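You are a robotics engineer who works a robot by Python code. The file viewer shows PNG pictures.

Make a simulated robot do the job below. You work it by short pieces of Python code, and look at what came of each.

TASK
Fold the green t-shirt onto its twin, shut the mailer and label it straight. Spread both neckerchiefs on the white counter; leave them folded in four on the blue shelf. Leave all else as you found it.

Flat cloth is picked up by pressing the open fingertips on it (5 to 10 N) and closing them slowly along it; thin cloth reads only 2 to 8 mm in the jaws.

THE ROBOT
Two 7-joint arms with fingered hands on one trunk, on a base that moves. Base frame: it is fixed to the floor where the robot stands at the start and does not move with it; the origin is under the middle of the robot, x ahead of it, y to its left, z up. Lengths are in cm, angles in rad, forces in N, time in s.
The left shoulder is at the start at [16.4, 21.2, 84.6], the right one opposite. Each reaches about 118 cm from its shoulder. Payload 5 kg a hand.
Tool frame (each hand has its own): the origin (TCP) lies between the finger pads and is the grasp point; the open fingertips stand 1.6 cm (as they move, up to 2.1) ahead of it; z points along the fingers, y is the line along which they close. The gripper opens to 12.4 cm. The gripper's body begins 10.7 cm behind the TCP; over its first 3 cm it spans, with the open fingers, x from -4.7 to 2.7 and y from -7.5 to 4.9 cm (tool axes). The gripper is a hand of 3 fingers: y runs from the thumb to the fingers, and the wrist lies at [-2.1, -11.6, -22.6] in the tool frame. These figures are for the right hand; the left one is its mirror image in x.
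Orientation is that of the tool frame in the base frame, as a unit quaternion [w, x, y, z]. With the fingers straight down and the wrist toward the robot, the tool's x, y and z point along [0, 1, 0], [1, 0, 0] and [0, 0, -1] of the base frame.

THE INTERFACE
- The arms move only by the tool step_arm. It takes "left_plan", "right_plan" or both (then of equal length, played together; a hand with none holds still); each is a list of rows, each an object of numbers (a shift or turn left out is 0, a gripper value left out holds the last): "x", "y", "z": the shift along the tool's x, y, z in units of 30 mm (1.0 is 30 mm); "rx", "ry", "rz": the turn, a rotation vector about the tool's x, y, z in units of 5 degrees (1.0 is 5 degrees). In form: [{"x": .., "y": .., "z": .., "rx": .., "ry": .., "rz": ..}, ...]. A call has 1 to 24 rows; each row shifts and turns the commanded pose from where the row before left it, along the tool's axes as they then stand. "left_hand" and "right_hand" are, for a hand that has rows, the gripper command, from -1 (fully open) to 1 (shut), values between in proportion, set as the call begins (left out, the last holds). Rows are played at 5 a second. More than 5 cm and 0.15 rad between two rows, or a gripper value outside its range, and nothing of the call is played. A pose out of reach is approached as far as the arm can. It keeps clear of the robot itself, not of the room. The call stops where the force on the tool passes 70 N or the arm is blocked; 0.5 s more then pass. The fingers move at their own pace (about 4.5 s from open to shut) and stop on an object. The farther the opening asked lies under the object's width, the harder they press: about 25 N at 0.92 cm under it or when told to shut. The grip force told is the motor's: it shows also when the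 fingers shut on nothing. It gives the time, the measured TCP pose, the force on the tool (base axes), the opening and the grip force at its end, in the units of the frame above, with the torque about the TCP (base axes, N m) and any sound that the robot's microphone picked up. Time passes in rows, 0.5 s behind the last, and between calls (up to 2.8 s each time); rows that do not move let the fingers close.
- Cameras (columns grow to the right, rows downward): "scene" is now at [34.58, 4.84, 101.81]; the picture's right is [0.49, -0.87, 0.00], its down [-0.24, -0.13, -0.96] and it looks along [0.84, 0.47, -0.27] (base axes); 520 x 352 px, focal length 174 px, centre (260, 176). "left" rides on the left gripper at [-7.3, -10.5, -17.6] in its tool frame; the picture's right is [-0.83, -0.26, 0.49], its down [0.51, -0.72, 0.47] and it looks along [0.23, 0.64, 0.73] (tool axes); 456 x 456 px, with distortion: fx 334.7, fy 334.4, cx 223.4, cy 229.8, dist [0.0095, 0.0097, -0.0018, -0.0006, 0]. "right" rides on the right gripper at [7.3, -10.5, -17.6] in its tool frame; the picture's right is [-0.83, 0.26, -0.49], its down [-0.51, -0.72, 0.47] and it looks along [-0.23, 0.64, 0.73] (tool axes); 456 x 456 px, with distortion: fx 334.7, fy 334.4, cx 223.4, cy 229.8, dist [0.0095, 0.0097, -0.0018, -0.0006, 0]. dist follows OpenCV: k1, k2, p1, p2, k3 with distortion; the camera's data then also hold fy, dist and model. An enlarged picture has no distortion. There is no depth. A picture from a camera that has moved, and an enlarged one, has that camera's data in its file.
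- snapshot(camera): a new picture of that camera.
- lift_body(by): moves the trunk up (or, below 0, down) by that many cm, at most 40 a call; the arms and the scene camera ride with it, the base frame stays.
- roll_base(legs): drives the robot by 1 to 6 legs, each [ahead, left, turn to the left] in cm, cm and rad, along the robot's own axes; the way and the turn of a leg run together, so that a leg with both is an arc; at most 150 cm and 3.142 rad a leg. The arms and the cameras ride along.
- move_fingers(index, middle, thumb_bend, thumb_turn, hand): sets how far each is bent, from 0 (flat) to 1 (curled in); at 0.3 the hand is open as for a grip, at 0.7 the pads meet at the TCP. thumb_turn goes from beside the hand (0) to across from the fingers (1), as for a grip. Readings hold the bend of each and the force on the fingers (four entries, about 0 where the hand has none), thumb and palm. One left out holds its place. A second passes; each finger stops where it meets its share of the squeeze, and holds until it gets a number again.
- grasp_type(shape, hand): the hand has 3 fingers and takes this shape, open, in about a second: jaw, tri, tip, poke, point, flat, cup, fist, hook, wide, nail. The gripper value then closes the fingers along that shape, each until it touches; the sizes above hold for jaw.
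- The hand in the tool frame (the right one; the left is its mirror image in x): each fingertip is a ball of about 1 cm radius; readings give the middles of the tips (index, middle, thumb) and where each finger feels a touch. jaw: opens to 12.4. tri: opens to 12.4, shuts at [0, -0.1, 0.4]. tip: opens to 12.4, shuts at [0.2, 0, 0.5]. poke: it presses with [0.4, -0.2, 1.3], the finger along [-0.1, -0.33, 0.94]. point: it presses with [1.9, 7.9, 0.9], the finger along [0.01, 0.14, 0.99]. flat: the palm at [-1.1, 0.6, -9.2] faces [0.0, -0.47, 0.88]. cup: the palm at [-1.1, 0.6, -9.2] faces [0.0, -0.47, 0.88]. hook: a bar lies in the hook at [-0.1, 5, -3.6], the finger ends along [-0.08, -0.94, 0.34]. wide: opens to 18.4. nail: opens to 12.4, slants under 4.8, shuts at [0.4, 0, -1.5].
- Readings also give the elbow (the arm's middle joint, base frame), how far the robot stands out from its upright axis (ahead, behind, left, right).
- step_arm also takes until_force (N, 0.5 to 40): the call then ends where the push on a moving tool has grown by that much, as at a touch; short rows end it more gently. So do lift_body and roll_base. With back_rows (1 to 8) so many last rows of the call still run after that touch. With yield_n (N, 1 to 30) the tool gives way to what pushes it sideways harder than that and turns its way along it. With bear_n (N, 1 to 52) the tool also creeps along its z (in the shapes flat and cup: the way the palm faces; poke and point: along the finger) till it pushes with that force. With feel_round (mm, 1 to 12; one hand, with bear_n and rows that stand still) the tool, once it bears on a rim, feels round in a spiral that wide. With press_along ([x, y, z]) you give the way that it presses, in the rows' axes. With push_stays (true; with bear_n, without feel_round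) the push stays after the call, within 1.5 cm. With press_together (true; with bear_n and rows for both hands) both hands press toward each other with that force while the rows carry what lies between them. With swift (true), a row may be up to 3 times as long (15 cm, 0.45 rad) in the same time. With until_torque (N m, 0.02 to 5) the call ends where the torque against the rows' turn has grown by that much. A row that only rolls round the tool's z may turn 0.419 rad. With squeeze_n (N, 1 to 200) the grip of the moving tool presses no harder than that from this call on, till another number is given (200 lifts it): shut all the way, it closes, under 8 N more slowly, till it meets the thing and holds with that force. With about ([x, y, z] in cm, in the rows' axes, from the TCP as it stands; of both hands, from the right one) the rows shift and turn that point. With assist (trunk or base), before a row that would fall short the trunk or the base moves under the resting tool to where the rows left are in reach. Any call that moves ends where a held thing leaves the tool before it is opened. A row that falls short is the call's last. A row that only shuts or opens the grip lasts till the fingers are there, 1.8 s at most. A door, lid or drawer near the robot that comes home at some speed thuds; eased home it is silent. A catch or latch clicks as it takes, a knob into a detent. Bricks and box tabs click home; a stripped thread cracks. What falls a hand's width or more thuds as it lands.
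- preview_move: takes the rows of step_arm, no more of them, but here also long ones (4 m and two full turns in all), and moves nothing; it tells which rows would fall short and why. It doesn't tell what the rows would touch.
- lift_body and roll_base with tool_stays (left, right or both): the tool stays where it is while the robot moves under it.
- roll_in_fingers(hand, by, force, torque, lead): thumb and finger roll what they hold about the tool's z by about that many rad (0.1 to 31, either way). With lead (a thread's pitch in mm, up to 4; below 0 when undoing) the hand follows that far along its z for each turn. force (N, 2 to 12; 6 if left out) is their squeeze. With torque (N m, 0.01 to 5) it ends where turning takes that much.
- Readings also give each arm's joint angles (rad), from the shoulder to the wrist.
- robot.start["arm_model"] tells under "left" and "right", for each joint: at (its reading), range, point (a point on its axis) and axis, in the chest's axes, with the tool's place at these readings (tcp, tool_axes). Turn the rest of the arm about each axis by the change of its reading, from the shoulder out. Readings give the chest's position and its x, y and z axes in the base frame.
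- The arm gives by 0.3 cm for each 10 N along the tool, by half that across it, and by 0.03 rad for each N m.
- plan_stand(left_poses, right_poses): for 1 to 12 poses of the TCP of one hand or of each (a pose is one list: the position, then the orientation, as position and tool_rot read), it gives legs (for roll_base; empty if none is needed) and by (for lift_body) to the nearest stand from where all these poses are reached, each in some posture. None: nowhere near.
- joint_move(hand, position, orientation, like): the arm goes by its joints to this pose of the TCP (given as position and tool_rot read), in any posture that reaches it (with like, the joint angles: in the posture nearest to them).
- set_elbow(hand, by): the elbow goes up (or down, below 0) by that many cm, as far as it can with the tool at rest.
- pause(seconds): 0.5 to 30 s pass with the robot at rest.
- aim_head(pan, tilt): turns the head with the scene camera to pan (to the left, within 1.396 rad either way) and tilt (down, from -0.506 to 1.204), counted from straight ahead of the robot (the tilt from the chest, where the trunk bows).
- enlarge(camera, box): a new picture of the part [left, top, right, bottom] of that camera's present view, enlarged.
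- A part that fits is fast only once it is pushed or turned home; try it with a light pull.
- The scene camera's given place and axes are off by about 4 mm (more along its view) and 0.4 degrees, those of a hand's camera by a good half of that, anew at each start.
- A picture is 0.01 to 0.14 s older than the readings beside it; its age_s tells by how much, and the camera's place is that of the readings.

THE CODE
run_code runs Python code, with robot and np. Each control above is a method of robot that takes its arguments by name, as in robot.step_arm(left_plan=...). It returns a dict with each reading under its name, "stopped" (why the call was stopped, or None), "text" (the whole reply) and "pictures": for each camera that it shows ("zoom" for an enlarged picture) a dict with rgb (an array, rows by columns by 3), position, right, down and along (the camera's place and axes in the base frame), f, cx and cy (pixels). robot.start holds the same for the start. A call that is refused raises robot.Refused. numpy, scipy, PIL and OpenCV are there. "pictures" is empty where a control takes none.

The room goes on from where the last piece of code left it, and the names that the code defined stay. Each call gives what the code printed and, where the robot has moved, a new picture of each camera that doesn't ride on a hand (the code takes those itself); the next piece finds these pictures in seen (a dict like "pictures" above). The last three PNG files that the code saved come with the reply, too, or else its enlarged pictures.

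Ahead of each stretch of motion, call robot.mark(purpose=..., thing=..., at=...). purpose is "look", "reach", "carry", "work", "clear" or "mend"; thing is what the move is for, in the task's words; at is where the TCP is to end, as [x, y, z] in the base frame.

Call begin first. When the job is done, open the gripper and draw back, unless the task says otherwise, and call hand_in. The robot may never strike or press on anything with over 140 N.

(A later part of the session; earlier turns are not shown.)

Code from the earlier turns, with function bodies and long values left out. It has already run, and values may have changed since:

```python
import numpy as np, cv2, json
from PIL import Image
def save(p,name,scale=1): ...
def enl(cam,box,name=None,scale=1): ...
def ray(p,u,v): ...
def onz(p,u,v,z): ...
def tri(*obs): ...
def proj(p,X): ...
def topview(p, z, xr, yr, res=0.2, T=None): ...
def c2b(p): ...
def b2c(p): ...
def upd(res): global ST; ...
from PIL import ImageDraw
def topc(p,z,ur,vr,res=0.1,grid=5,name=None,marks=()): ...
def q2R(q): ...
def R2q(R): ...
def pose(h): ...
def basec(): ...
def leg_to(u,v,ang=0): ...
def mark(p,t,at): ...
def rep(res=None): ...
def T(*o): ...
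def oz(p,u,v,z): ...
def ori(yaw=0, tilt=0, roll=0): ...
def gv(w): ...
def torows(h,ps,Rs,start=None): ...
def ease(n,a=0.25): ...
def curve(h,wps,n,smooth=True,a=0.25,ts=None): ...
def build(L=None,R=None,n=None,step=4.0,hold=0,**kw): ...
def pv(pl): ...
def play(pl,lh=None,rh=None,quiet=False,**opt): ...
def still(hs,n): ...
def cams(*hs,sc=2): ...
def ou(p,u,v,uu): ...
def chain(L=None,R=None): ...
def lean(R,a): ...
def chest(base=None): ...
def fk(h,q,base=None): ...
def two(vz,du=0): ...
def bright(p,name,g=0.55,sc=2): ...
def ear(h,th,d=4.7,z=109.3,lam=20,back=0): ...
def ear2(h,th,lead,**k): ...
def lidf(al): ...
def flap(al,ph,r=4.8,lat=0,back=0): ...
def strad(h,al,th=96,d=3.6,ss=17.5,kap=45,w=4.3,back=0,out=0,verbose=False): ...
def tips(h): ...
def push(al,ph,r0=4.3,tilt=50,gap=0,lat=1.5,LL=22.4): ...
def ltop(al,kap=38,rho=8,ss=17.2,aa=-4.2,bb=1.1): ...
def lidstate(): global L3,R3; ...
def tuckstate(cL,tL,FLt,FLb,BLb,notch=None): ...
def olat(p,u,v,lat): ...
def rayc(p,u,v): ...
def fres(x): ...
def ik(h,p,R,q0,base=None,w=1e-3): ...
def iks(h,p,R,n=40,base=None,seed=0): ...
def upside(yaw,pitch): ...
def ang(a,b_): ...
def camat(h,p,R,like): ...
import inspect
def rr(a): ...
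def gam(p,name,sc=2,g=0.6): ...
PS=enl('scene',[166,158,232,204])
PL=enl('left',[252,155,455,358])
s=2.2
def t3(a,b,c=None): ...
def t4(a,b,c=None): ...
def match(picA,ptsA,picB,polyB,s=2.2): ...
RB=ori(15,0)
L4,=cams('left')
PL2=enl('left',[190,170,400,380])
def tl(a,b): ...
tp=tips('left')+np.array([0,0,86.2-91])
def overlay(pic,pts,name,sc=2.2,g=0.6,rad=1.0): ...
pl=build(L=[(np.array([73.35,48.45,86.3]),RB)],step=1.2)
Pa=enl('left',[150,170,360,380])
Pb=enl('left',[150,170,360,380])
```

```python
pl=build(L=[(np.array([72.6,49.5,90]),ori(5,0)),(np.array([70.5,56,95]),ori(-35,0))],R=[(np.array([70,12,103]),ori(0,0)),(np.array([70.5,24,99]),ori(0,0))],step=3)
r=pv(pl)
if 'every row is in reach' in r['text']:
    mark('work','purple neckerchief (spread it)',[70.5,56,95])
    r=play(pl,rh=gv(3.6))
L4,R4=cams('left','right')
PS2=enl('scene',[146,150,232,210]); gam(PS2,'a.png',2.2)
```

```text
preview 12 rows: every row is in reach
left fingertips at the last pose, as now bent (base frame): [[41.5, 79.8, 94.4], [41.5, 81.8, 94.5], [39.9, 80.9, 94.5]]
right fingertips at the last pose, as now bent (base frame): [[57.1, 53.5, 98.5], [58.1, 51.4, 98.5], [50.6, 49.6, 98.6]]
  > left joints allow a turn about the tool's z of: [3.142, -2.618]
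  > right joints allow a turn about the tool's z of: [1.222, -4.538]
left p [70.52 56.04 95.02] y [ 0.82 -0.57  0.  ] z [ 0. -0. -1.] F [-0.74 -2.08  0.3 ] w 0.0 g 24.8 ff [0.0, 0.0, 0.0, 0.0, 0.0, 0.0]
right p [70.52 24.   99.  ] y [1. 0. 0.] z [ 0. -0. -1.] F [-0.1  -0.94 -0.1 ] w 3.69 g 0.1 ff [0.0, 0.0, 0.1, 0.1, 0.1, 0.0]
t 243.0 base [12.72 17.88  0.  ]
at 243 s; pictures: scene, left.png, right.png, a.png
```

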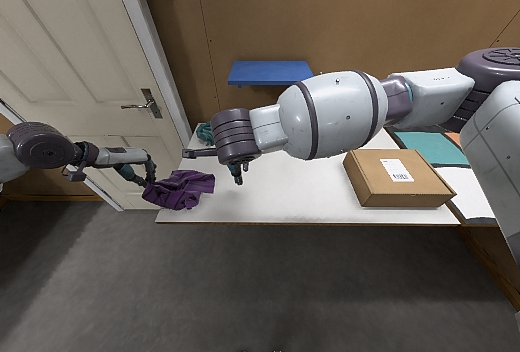

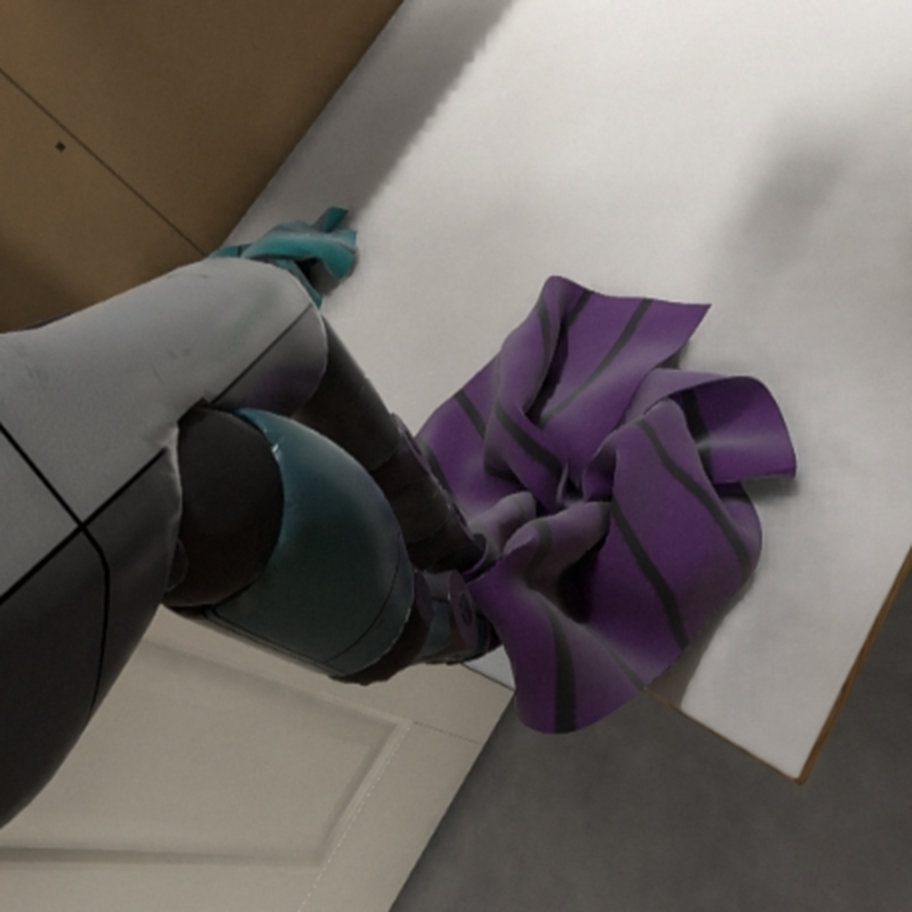

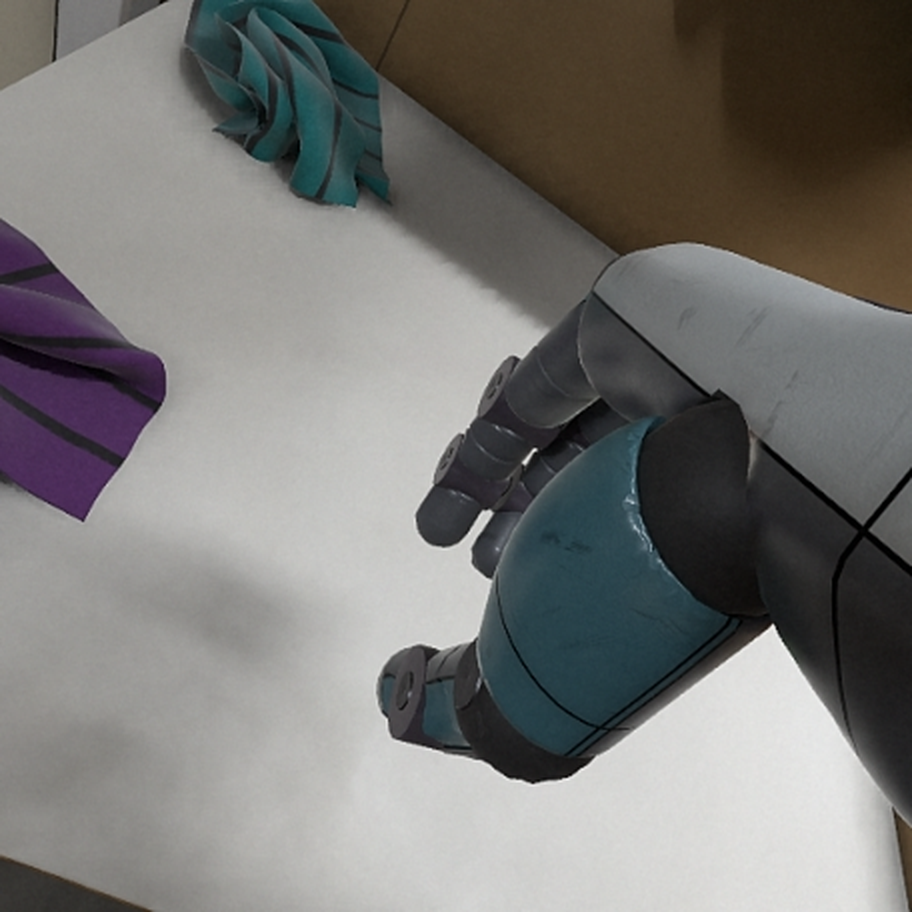

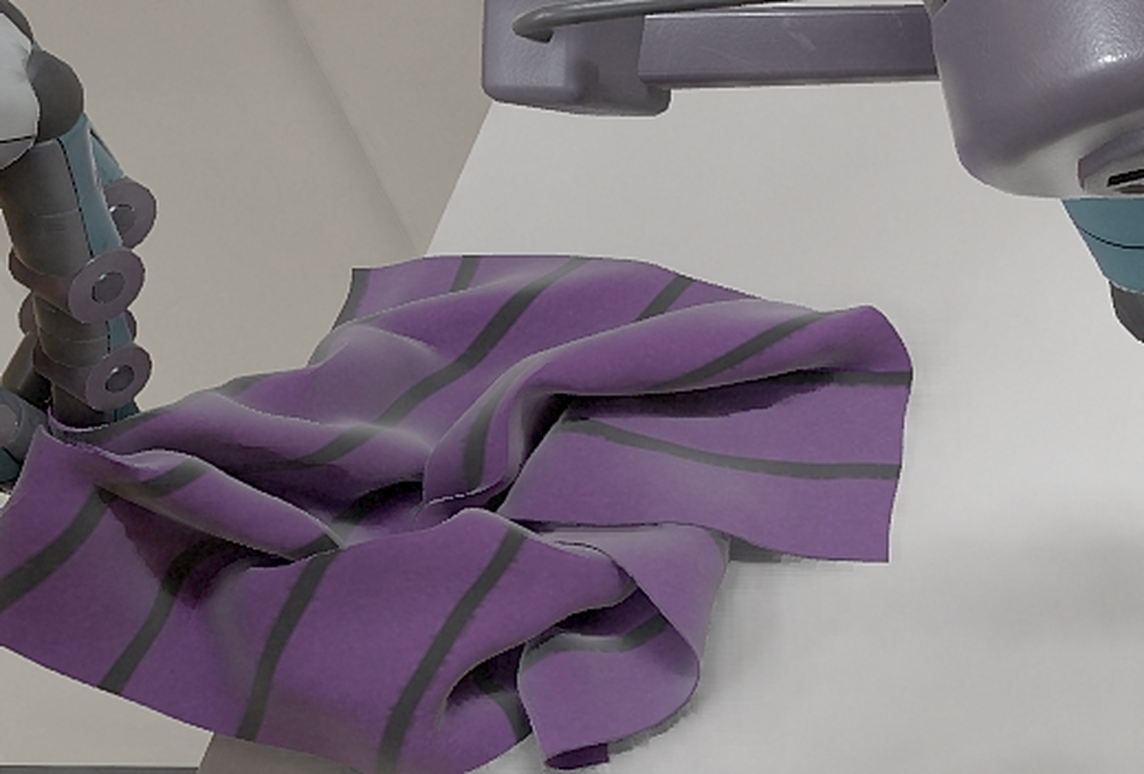

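```python
PS3=enl('scene',[170,185,214,215]); gam(PS3,'a.png',2.2)
PL3=enl('left',[310,165,420,275]); gam(PL3,'b.png',2.2)
topc(enl('scene',[136,150,232,215]),84.6,(62,96),(26,60),res=0.04,grid=2,name='c.png')
```

```text
at 243 s; pictures: a.png, b.png, c.png
```

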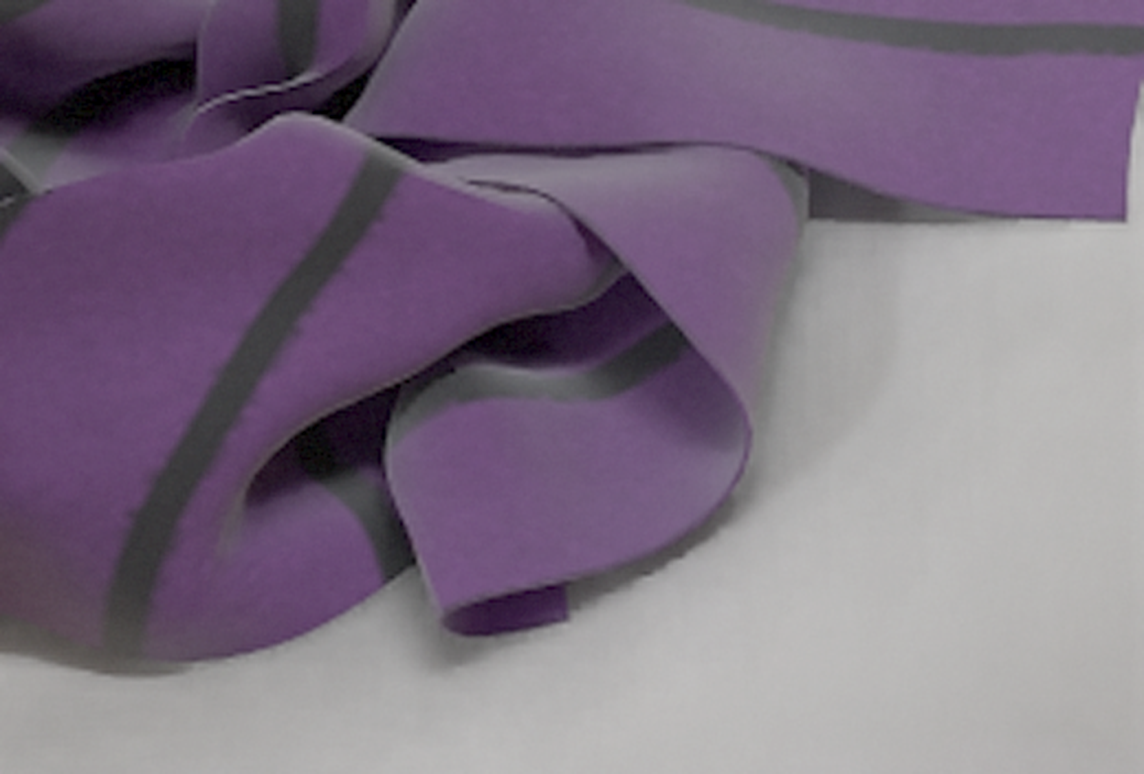

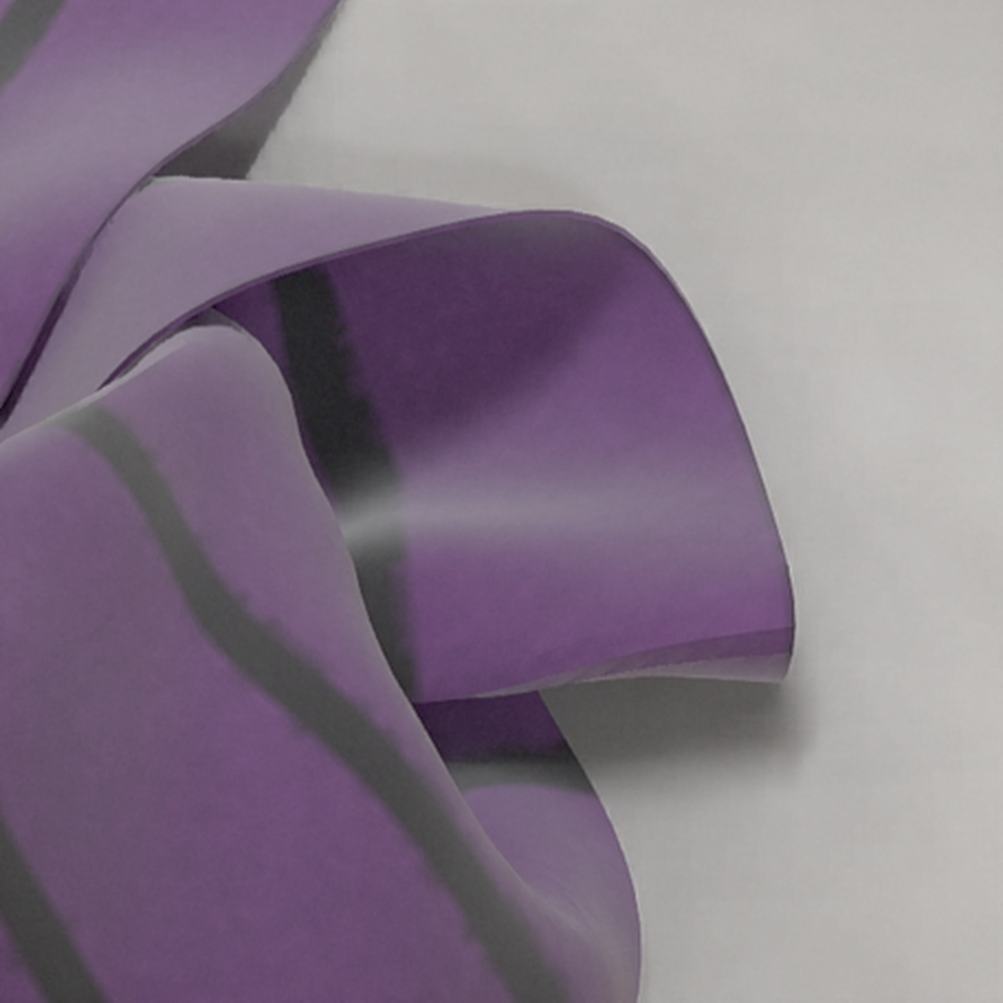

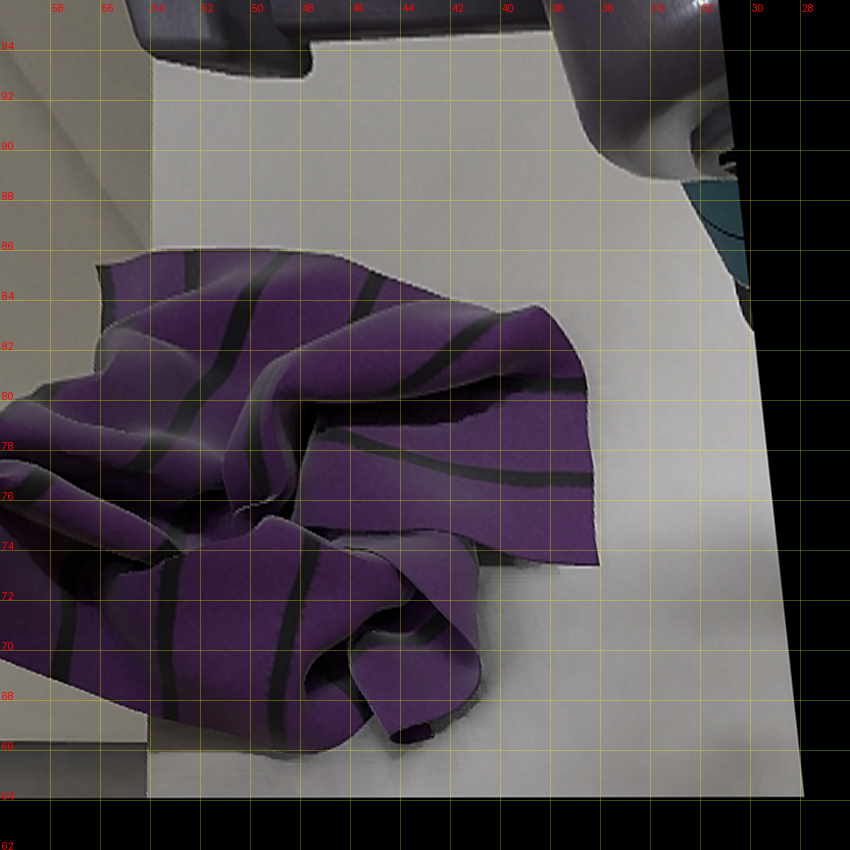

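```python
print('CD edge'); match(PL3,[(785,680),(795,620),(770,520),(735,400),(680,290),(600,222),(500,215),(330,262)],PS3,[(568,620),(470,637),(443,618),(480,597),(570,582),(680,540),(740,480),(750,430),(720,370),(640,280),(550,195)])
print('stripe6'); match(PL3,[(400,650),(380,540),(350,440),(305,300)],PS3,[(392,440),(430,400),(480,380),(570,388),(620,375),(680,335)])
print('tip',oz(PS3,568/s,620/s,84.3))
print('lower layer edge',[np.round(oz(PL3,a/s,b/s,84.4),1) for a,b in ((540,692),(590,785),(640,920))],[np.round(oz(PS3,a/s,b/s,84.4),1) for a,b in ((415,568),(385,583),(270,645))])
RCg=ori(0,0); pC=np.array([66.6,42.8,85.8])
chain(R=[(pC+np.array([0,-3,6]),RCg),(pC,RCg)],L=[(np.array([71,57,96]),ori(-55,0))]*2)
def tipsat(h,p,R,w):
    m=1 if h=='right' else -1
    return np.array([p+R@np.array(t) for t in ([0.85*m,w/2+1,0.5],[-1.55*m,w/2+1,0.5],[0,-w/2-1.1,0.4])])
tp=tipsat('right',pC,RCg,3.6); print(tp)
overlay(PS3,tp,'a.png'); overlay(PL3,tp,'b.png')
```

```text
CD edge
(785, 680) [66.3 43.9 84.3] 0.0 [485. 634.]
(795, 620) [66.1 43.7 85.1] 0.0 [472. 637.]
(770, 520) [67.  42.5 84.7] 0.0 [582. 577.]
(735, 400) [67.5 41.6 84.9] 0.01 [647. 552.]
(680, 290) [68.4 40.7 85.1] 0.01 [729. 491.]
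(600, 222) [69.2 40.5 85.7] 0.0 [745. 420.]
(500, 215) [69.9 41.  86.2] 0.01 [711. 360.]
(330, 262) [71.  42.2 86.7] 0.0 [636. 277.]
stripe6
(400, 650) [68.9 45.4 85.7] 0.0 [392. 440.]
(380, 540) [69.4 44.6 86.1] 0.0 [449. 392.]
(350, 440) [71.  42.9 84.4] 0.0 [633. 367.]
(305, 300) [71.4 42.  85.2] 0.34 [680. 335.]
tip [66.67 42.76 84.3 ]
lower layer edge [array([68.1, 44.8, 84.4]), array([67.3, 45.6, 84.4]), array([66.3, 46.6, 84.4])] [array([67.4, 45.1, 84.4]), array([67.2, 45.5, 84.4]), array([66.2, 46.8, 84.4])]
every row is in reach
left fingertips at the last pose, as now bent (base frame): [[41.3, 80.6, 95.3], [42.0, 82.5, 95.4], [40.2, 82.2, 95.4]]
right fingertips at the last pose, as now bent (base frame): [[44.9, 68.6, 85.4], [45.8, 66.5, 85.4], [40.1, 65.6, 85.4]]
[[69.4  43.65 85.3 ]
 [69.4  41.25 85.3 ]
 [63.7  42.8  85.4 ]]
at 243 s; pictures: scene, a.png, b.png
```

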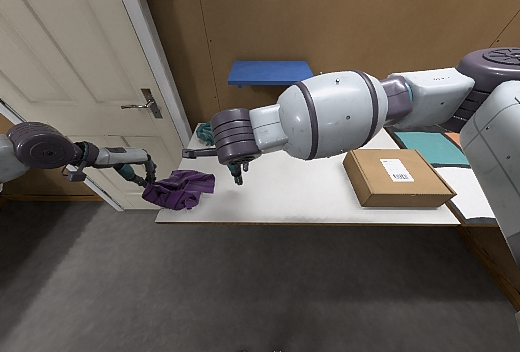

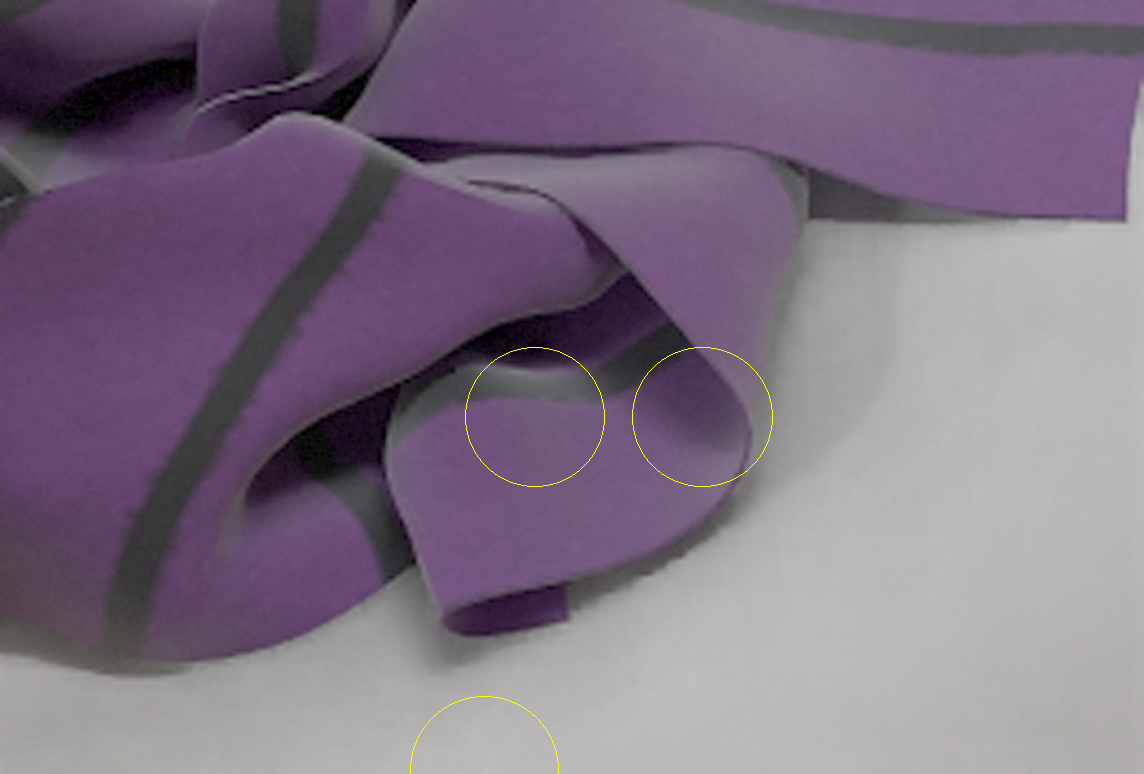

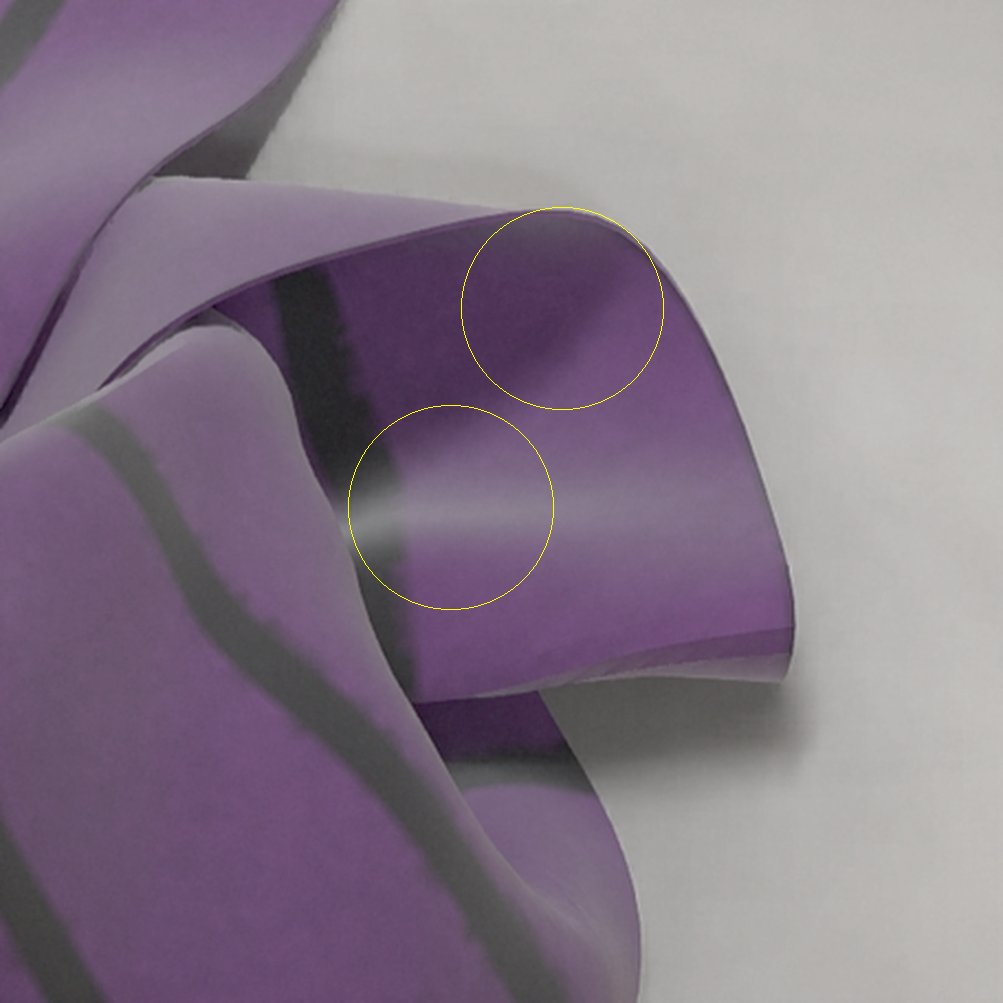

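```python
RCg=ori(-14,0); pC=np.array([66.6,43.3,85.7])
chain(R=[(pC+np.array([1,-6,9]),ori(-7,0)),(pC+np.array([0,0,4]),RCg),(pC,RCg)])
pl=build(R=[(pC+np.array([1,-5,8]),ori(-8,0)),(pC+np.array([0,0,3.8]),RCg)],step=3)
r=pv(pl)
if 'every row is in reach' in r['text']:
    mark('reach','purple neckerchief (near-right corner)',pC)
    r=play(pl,rh=gv(3.0))
R4,=cams('right')
PR3=enl('right',[90,190,300,400]); tp=tipsat('right',pC,RCg,3.0); print(tp); overlay(PR3,tp,'a.png')
```

```text
every row is in reach
right fingertips at the last pose, as now bent (base frame): [[45.1, 68.5, 85.3], [45.4, 66.2, 85.3], [39.7, 66.7, 85.3]]
preview 10 rows: every row is in reach
right fingertips at the last pose, as now bent (base frame): [[45.1, 68.5, 89.1], [45.4, 66.2, 89.1], [39.7, 66.7, 89.1]]
  > right joints allow a turn about the tool's z of: [0.524, -1.745]
left p [70.5  56.   94.99] y [ 0.82 -0.57  0.  ] z [ 0. -0. -1.] F [-0.8 -1.5  0.2] w 0.0 g 25.1 ff [0.0, 0.0, 0.0, 0.0, 0.0, 0.0]
right p [66.56 43.3  89.55] y [ 0.97 -0.25 -0.  ] z [-0.    0.01 -1.  ] F [-0.24 -0.99 -0.4 ] w 3.15 g 0.0 ff [0.0, 0.0, 0.0, 0.0, 0.0, 0.0]
t 245.7 base [12.72 17.88  0.  ]
[[69.23 43.52 85.2 ]
 [68.65 41.19 85.2 ]
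 [64.08 43.93 85.3 ]]
at 246 s; pictures: scene, right.png, a.png
```

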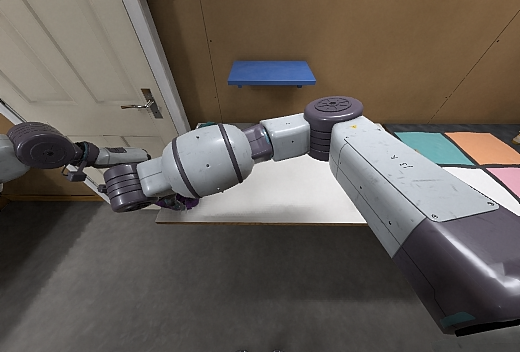

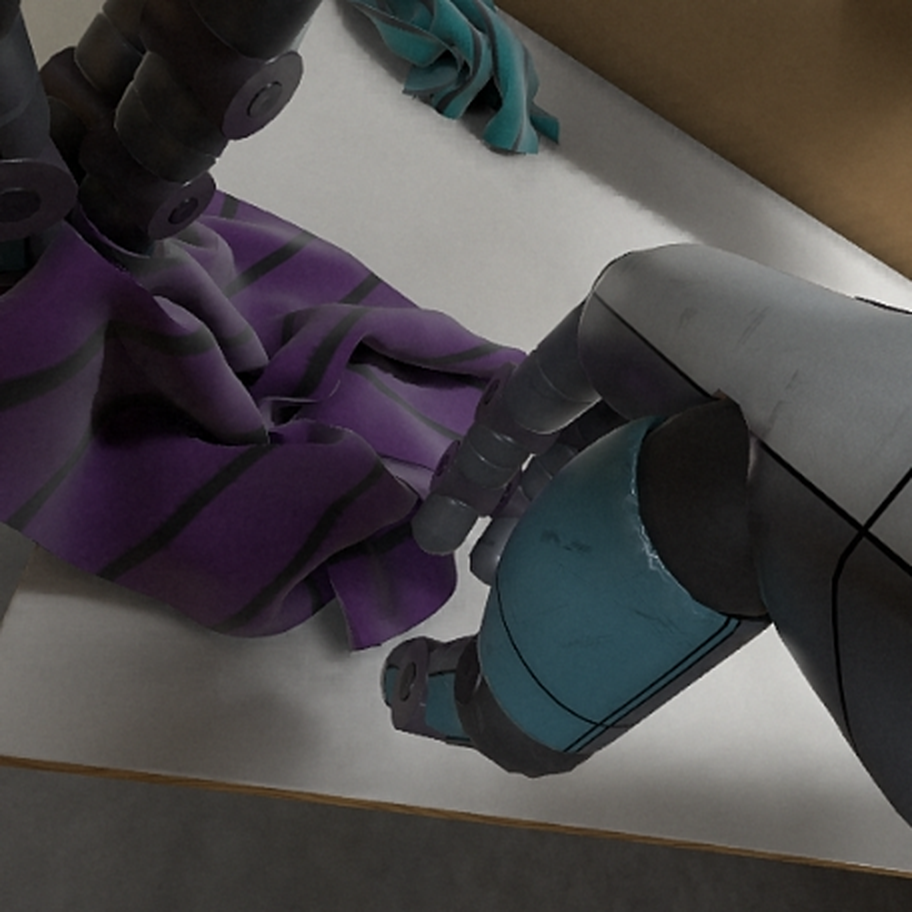

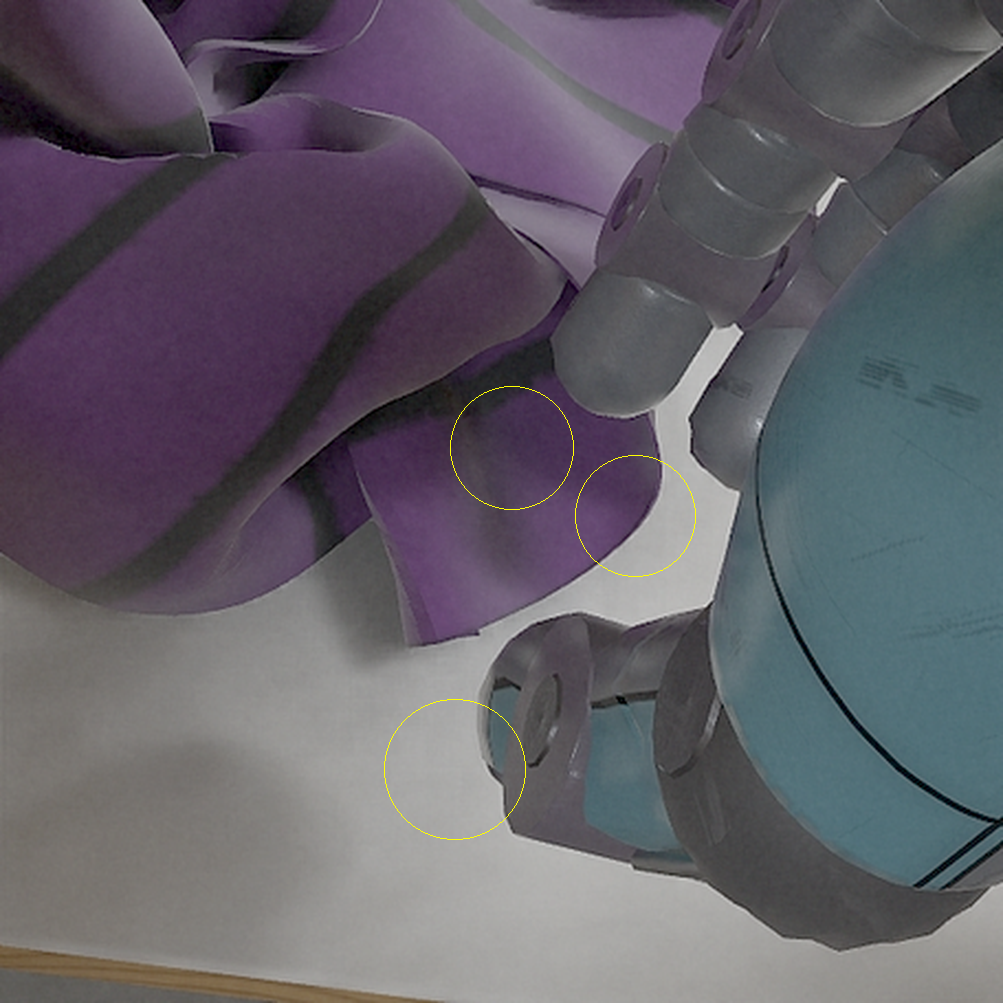

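```python
pC=np.array([66.6,43.55,86.4])
pl=build(R=[(pC,RCg)],step=1.3,hold=5)
r=play(pl,bear_n=5)
Pa=enl('right',[90,190,300,400]); gam(Pa,'a.png',2.2)
r=play(still(['right'],9),rh=1,bear_n=5)
Pb=enl('right',[90,190,300,400]); gam(Pb,'b.png',2.2)
```

```text
> right joints allow a turn about the tool's z of: [1.047, -1.745]
left p [70.44 55.99 94.96] y [ 0.82 -0.57  0.  ] z [ 0. -0. -1.] F [-0.25 -1.98  0.  ] w 0.0 g 24.8 ff [0.0, 0.1, 0.0, 0.0, 0.1, 0.0]
right p [66.62 43.56 85.42] y [ 0.97 -0.24  0.01] z [ 0.01 -0.   -1.  ] F [ 0.02 -1.88  5.1 ] w 3.18 g 0.0 ff [0.0, 0.0, 0.0, 0.0, 1.3, 0.0]
t 247.5 base [12.72 17.88  0.  ]
  > right joints allow a turn about the tool's z of: [1.047, -1.745]
left p [70.46 56.   94.98] y [ 0.82 -0.57  0.  ] z [ 0. -0. -1.] F [-0.83 -1.82 -0.2 ] w 0.0 g 25.2 ff [0.1, 0.1, 0.1, 0.0, 0.1, 0.1]
right p [66.6  43.62 85.39] y [ 0.97 -0.24  0.  ] z [ 0.  0. -1.] F [-0.18 -1.35  4.5 ] w 0.0 g 24.9 ff [0.0, 0.0, 0.0, 0.0, 0.0, 0.0]
t 251.4 base [12.72 17.88  0.  ]
at 251 s; pictures: scene, a.png, b.png
```

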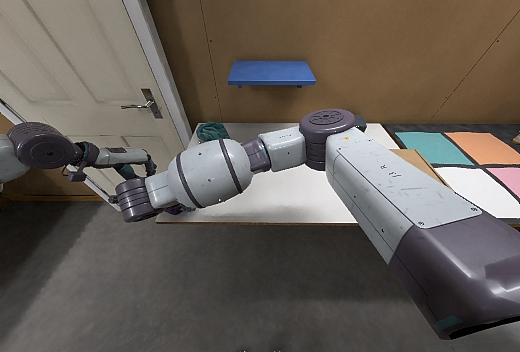

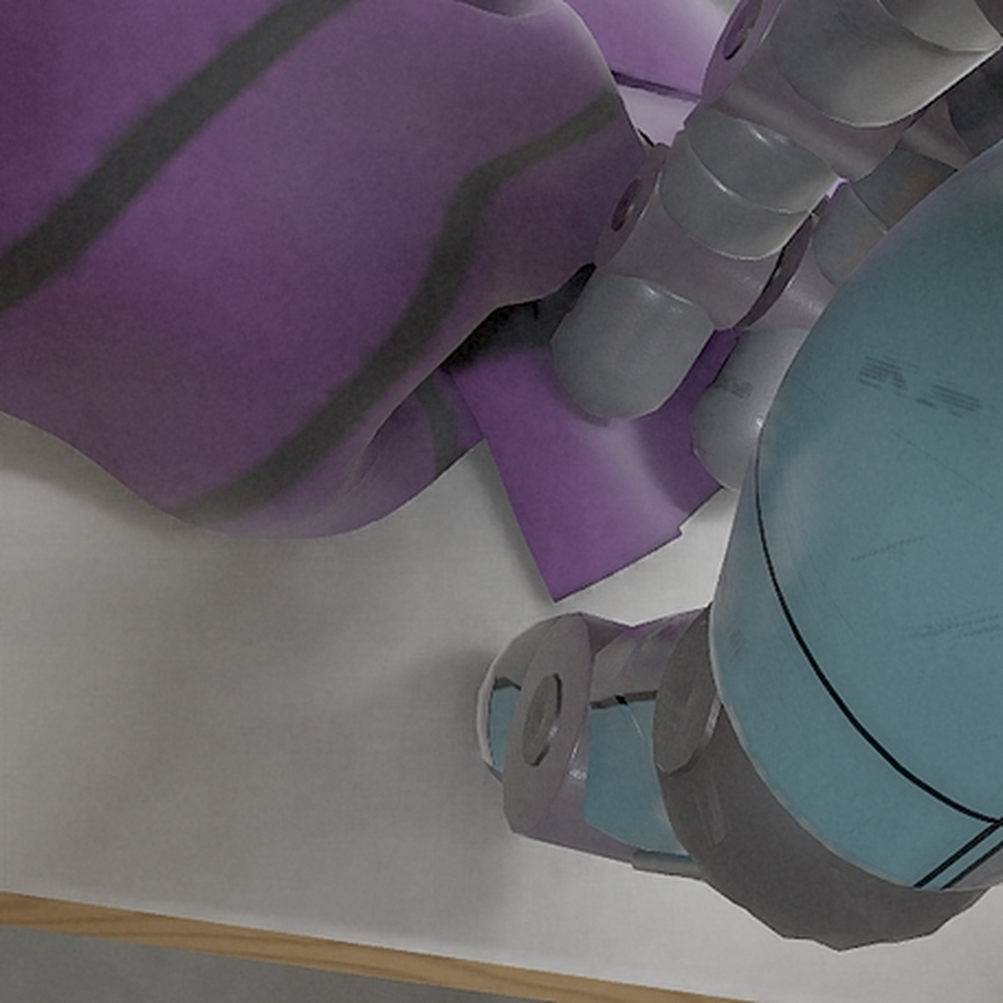

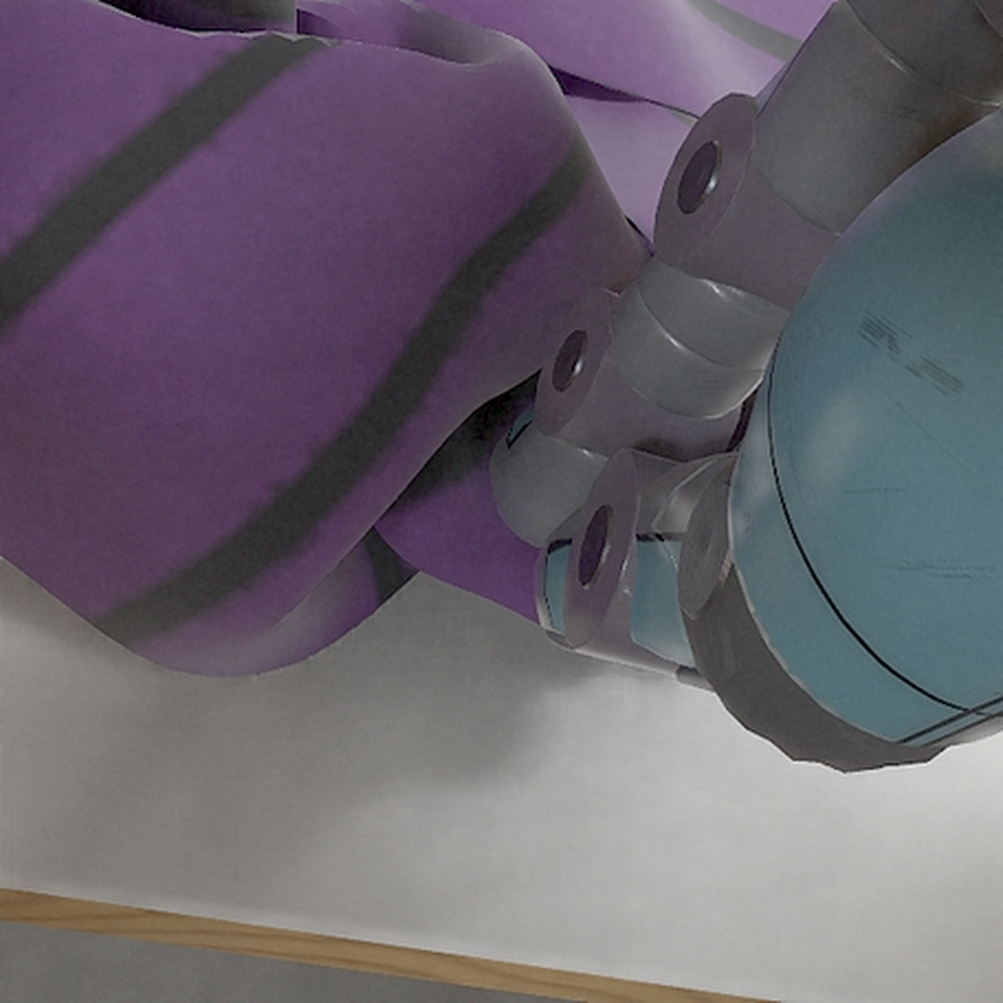

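```python
pL,RL=pose('left'); pR,RR=pose('right')
wL=[(np.array([71,55,97.5]),ori(-25,0)),(np.array([74,47,106]),ori(-10,0)),(np.array([82,28,117]),ori(0,0)),(np.array([88,13.5,120]),ori(0,0))]
wR=[(np.array([68,37,93]),ori(-8,0)),(np.array([73,24,105]),ori(0,0)),(np.array([82,4,117]),ori(0,0)),(np.array([88,-10.5,120]),ori(0,0))]
pl=build(L=wL,R=wR,step=3.6,ts=[0.2,0.45,0.78,1.0])
r=pv(pl)
if 'every row is in reach' in r['text']:
    mark('work','purple neckerchief (spread it)',[88,1.5,120])
    r=play(pl)
L4,R4=cams('left','right')
PS4=enl('scene',[220,20,400,180]); gam(PS4,'a.png',2.2)
```

```text
preview 28 rows: every row is in reach
left fingertips at the last pose, as now bent (base frame): [[75.3, 48.9, 119.2], [74.1, 50.5, 119.3], [73.4, 48.8, 119.3]]
right fingertips at the last pose, as now bent (base frame): [[84.3, 28.4, 119.5], [85.1, 26.0, 119.6], [84.0, 27.0, 119.7]]
  > left joints allow a turn about the tool's z of: [3.665, -2.269]
  > right joints allow a turn about the tool's z of: [2.618, -3.316]
left p [ 87.93  13.45 119.77] y [ 1. -0. -0.] z [-0.  0. -1.] F [-0.38 -0.82  0.2 ] w 0.0 g 24.9 ff [0.0, 0.0, 0.0, 0.0, 0.0, 0.0]
right p [ 88.27 -10.38 119.93] y [ 1.  0. -0.] z [-0. -0. -1.] F [ 0.06 -0.58 -0.2 ] w 0.0 g 3.4 ff [0.0, 0.0, 0.0, 0.1, 0.1, 0.0]
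t 259.5 base [12.72 17.88  0.  ]
at 261 s; pictures: scene, left.png, right.png, a.png
```

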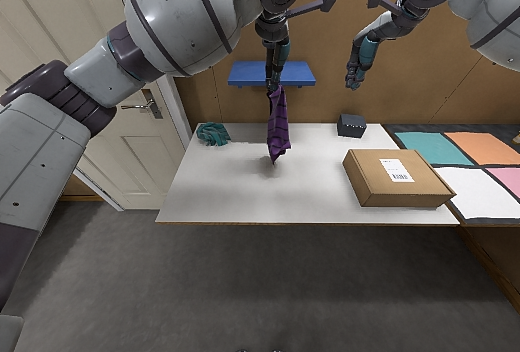

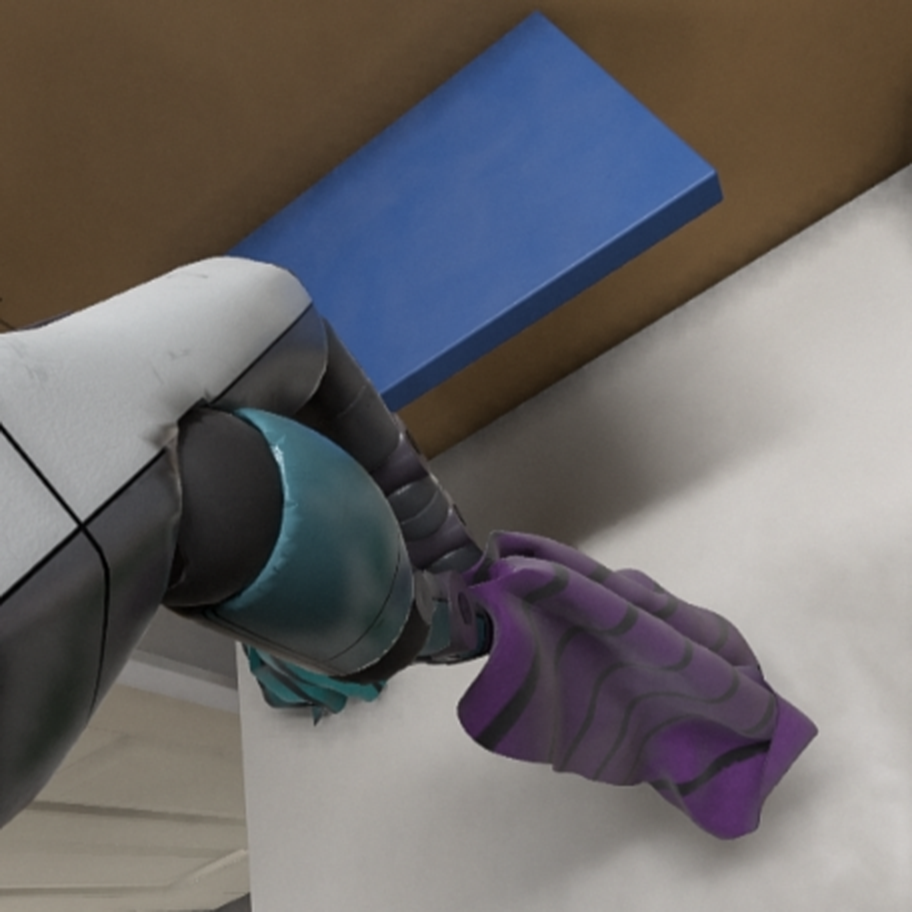

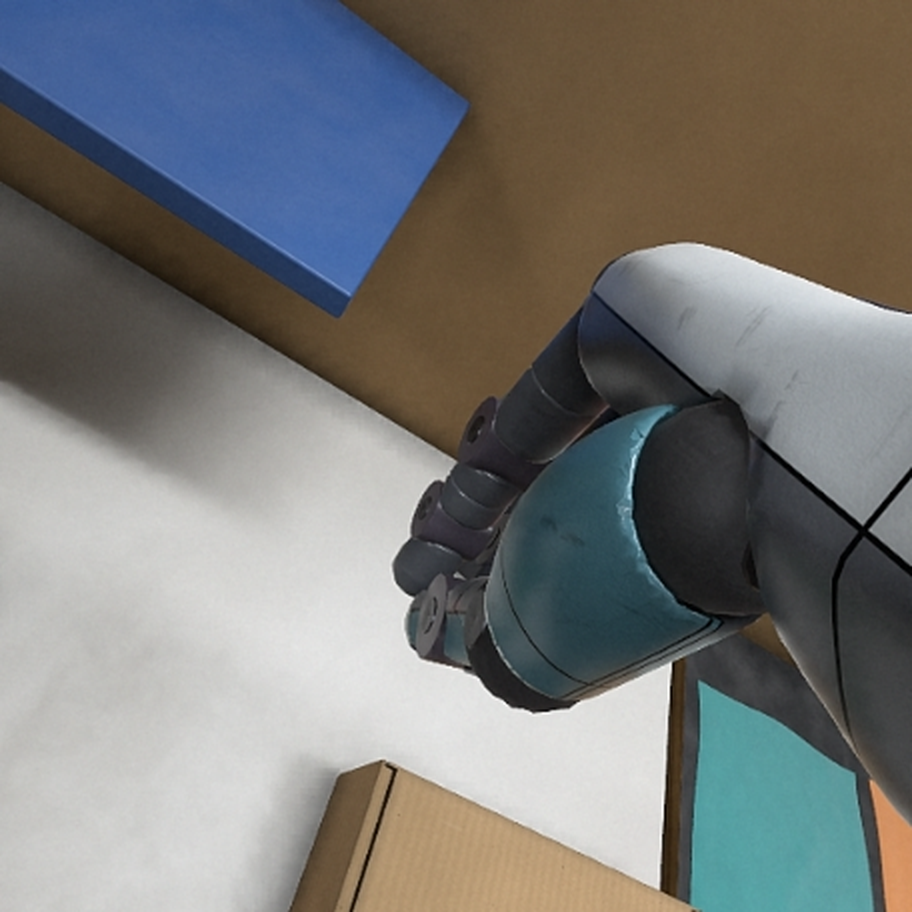

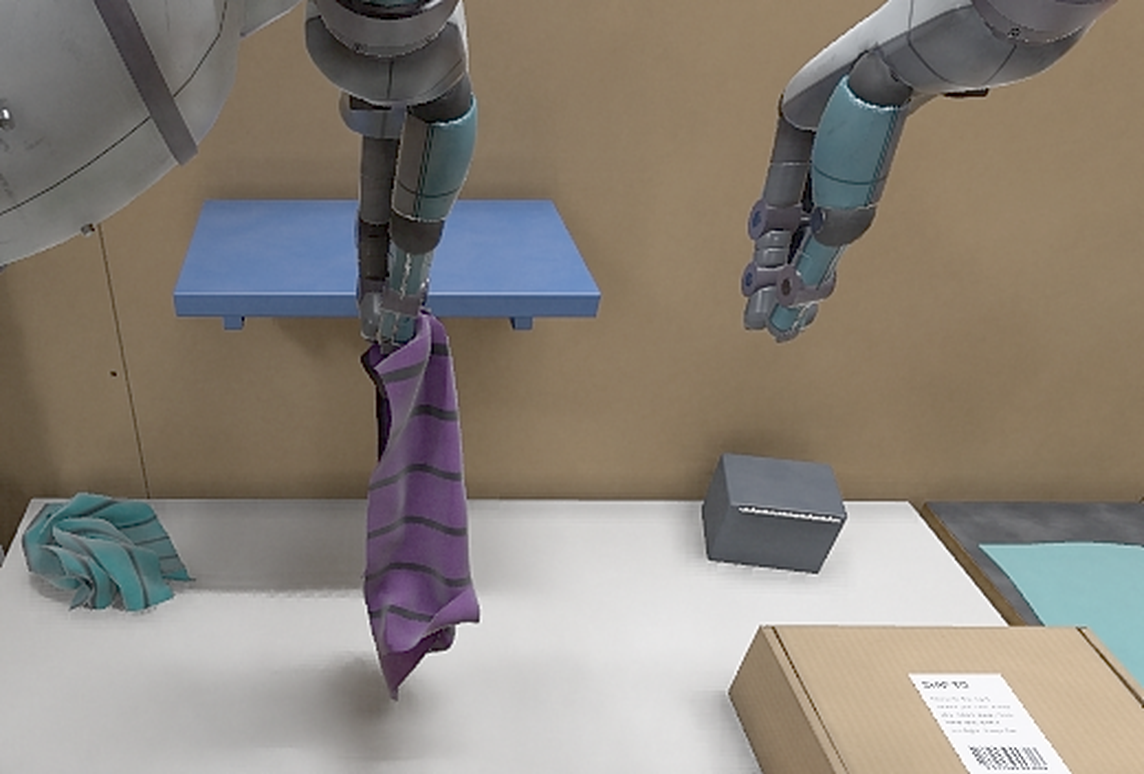

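```python
PS4=enl('scene',[228,80,328,170]); gam(PS4,'a.png',2.2)
PL4=enl('left',[215,230,425,440]); gam(PL4,'b.png',2.2)
PS5=enl('scene',[255,132,305,168]); gam(PS5,'c.png',2.2)
```

```text
at 261 s; pictures: a.png, b.png, c.png
```

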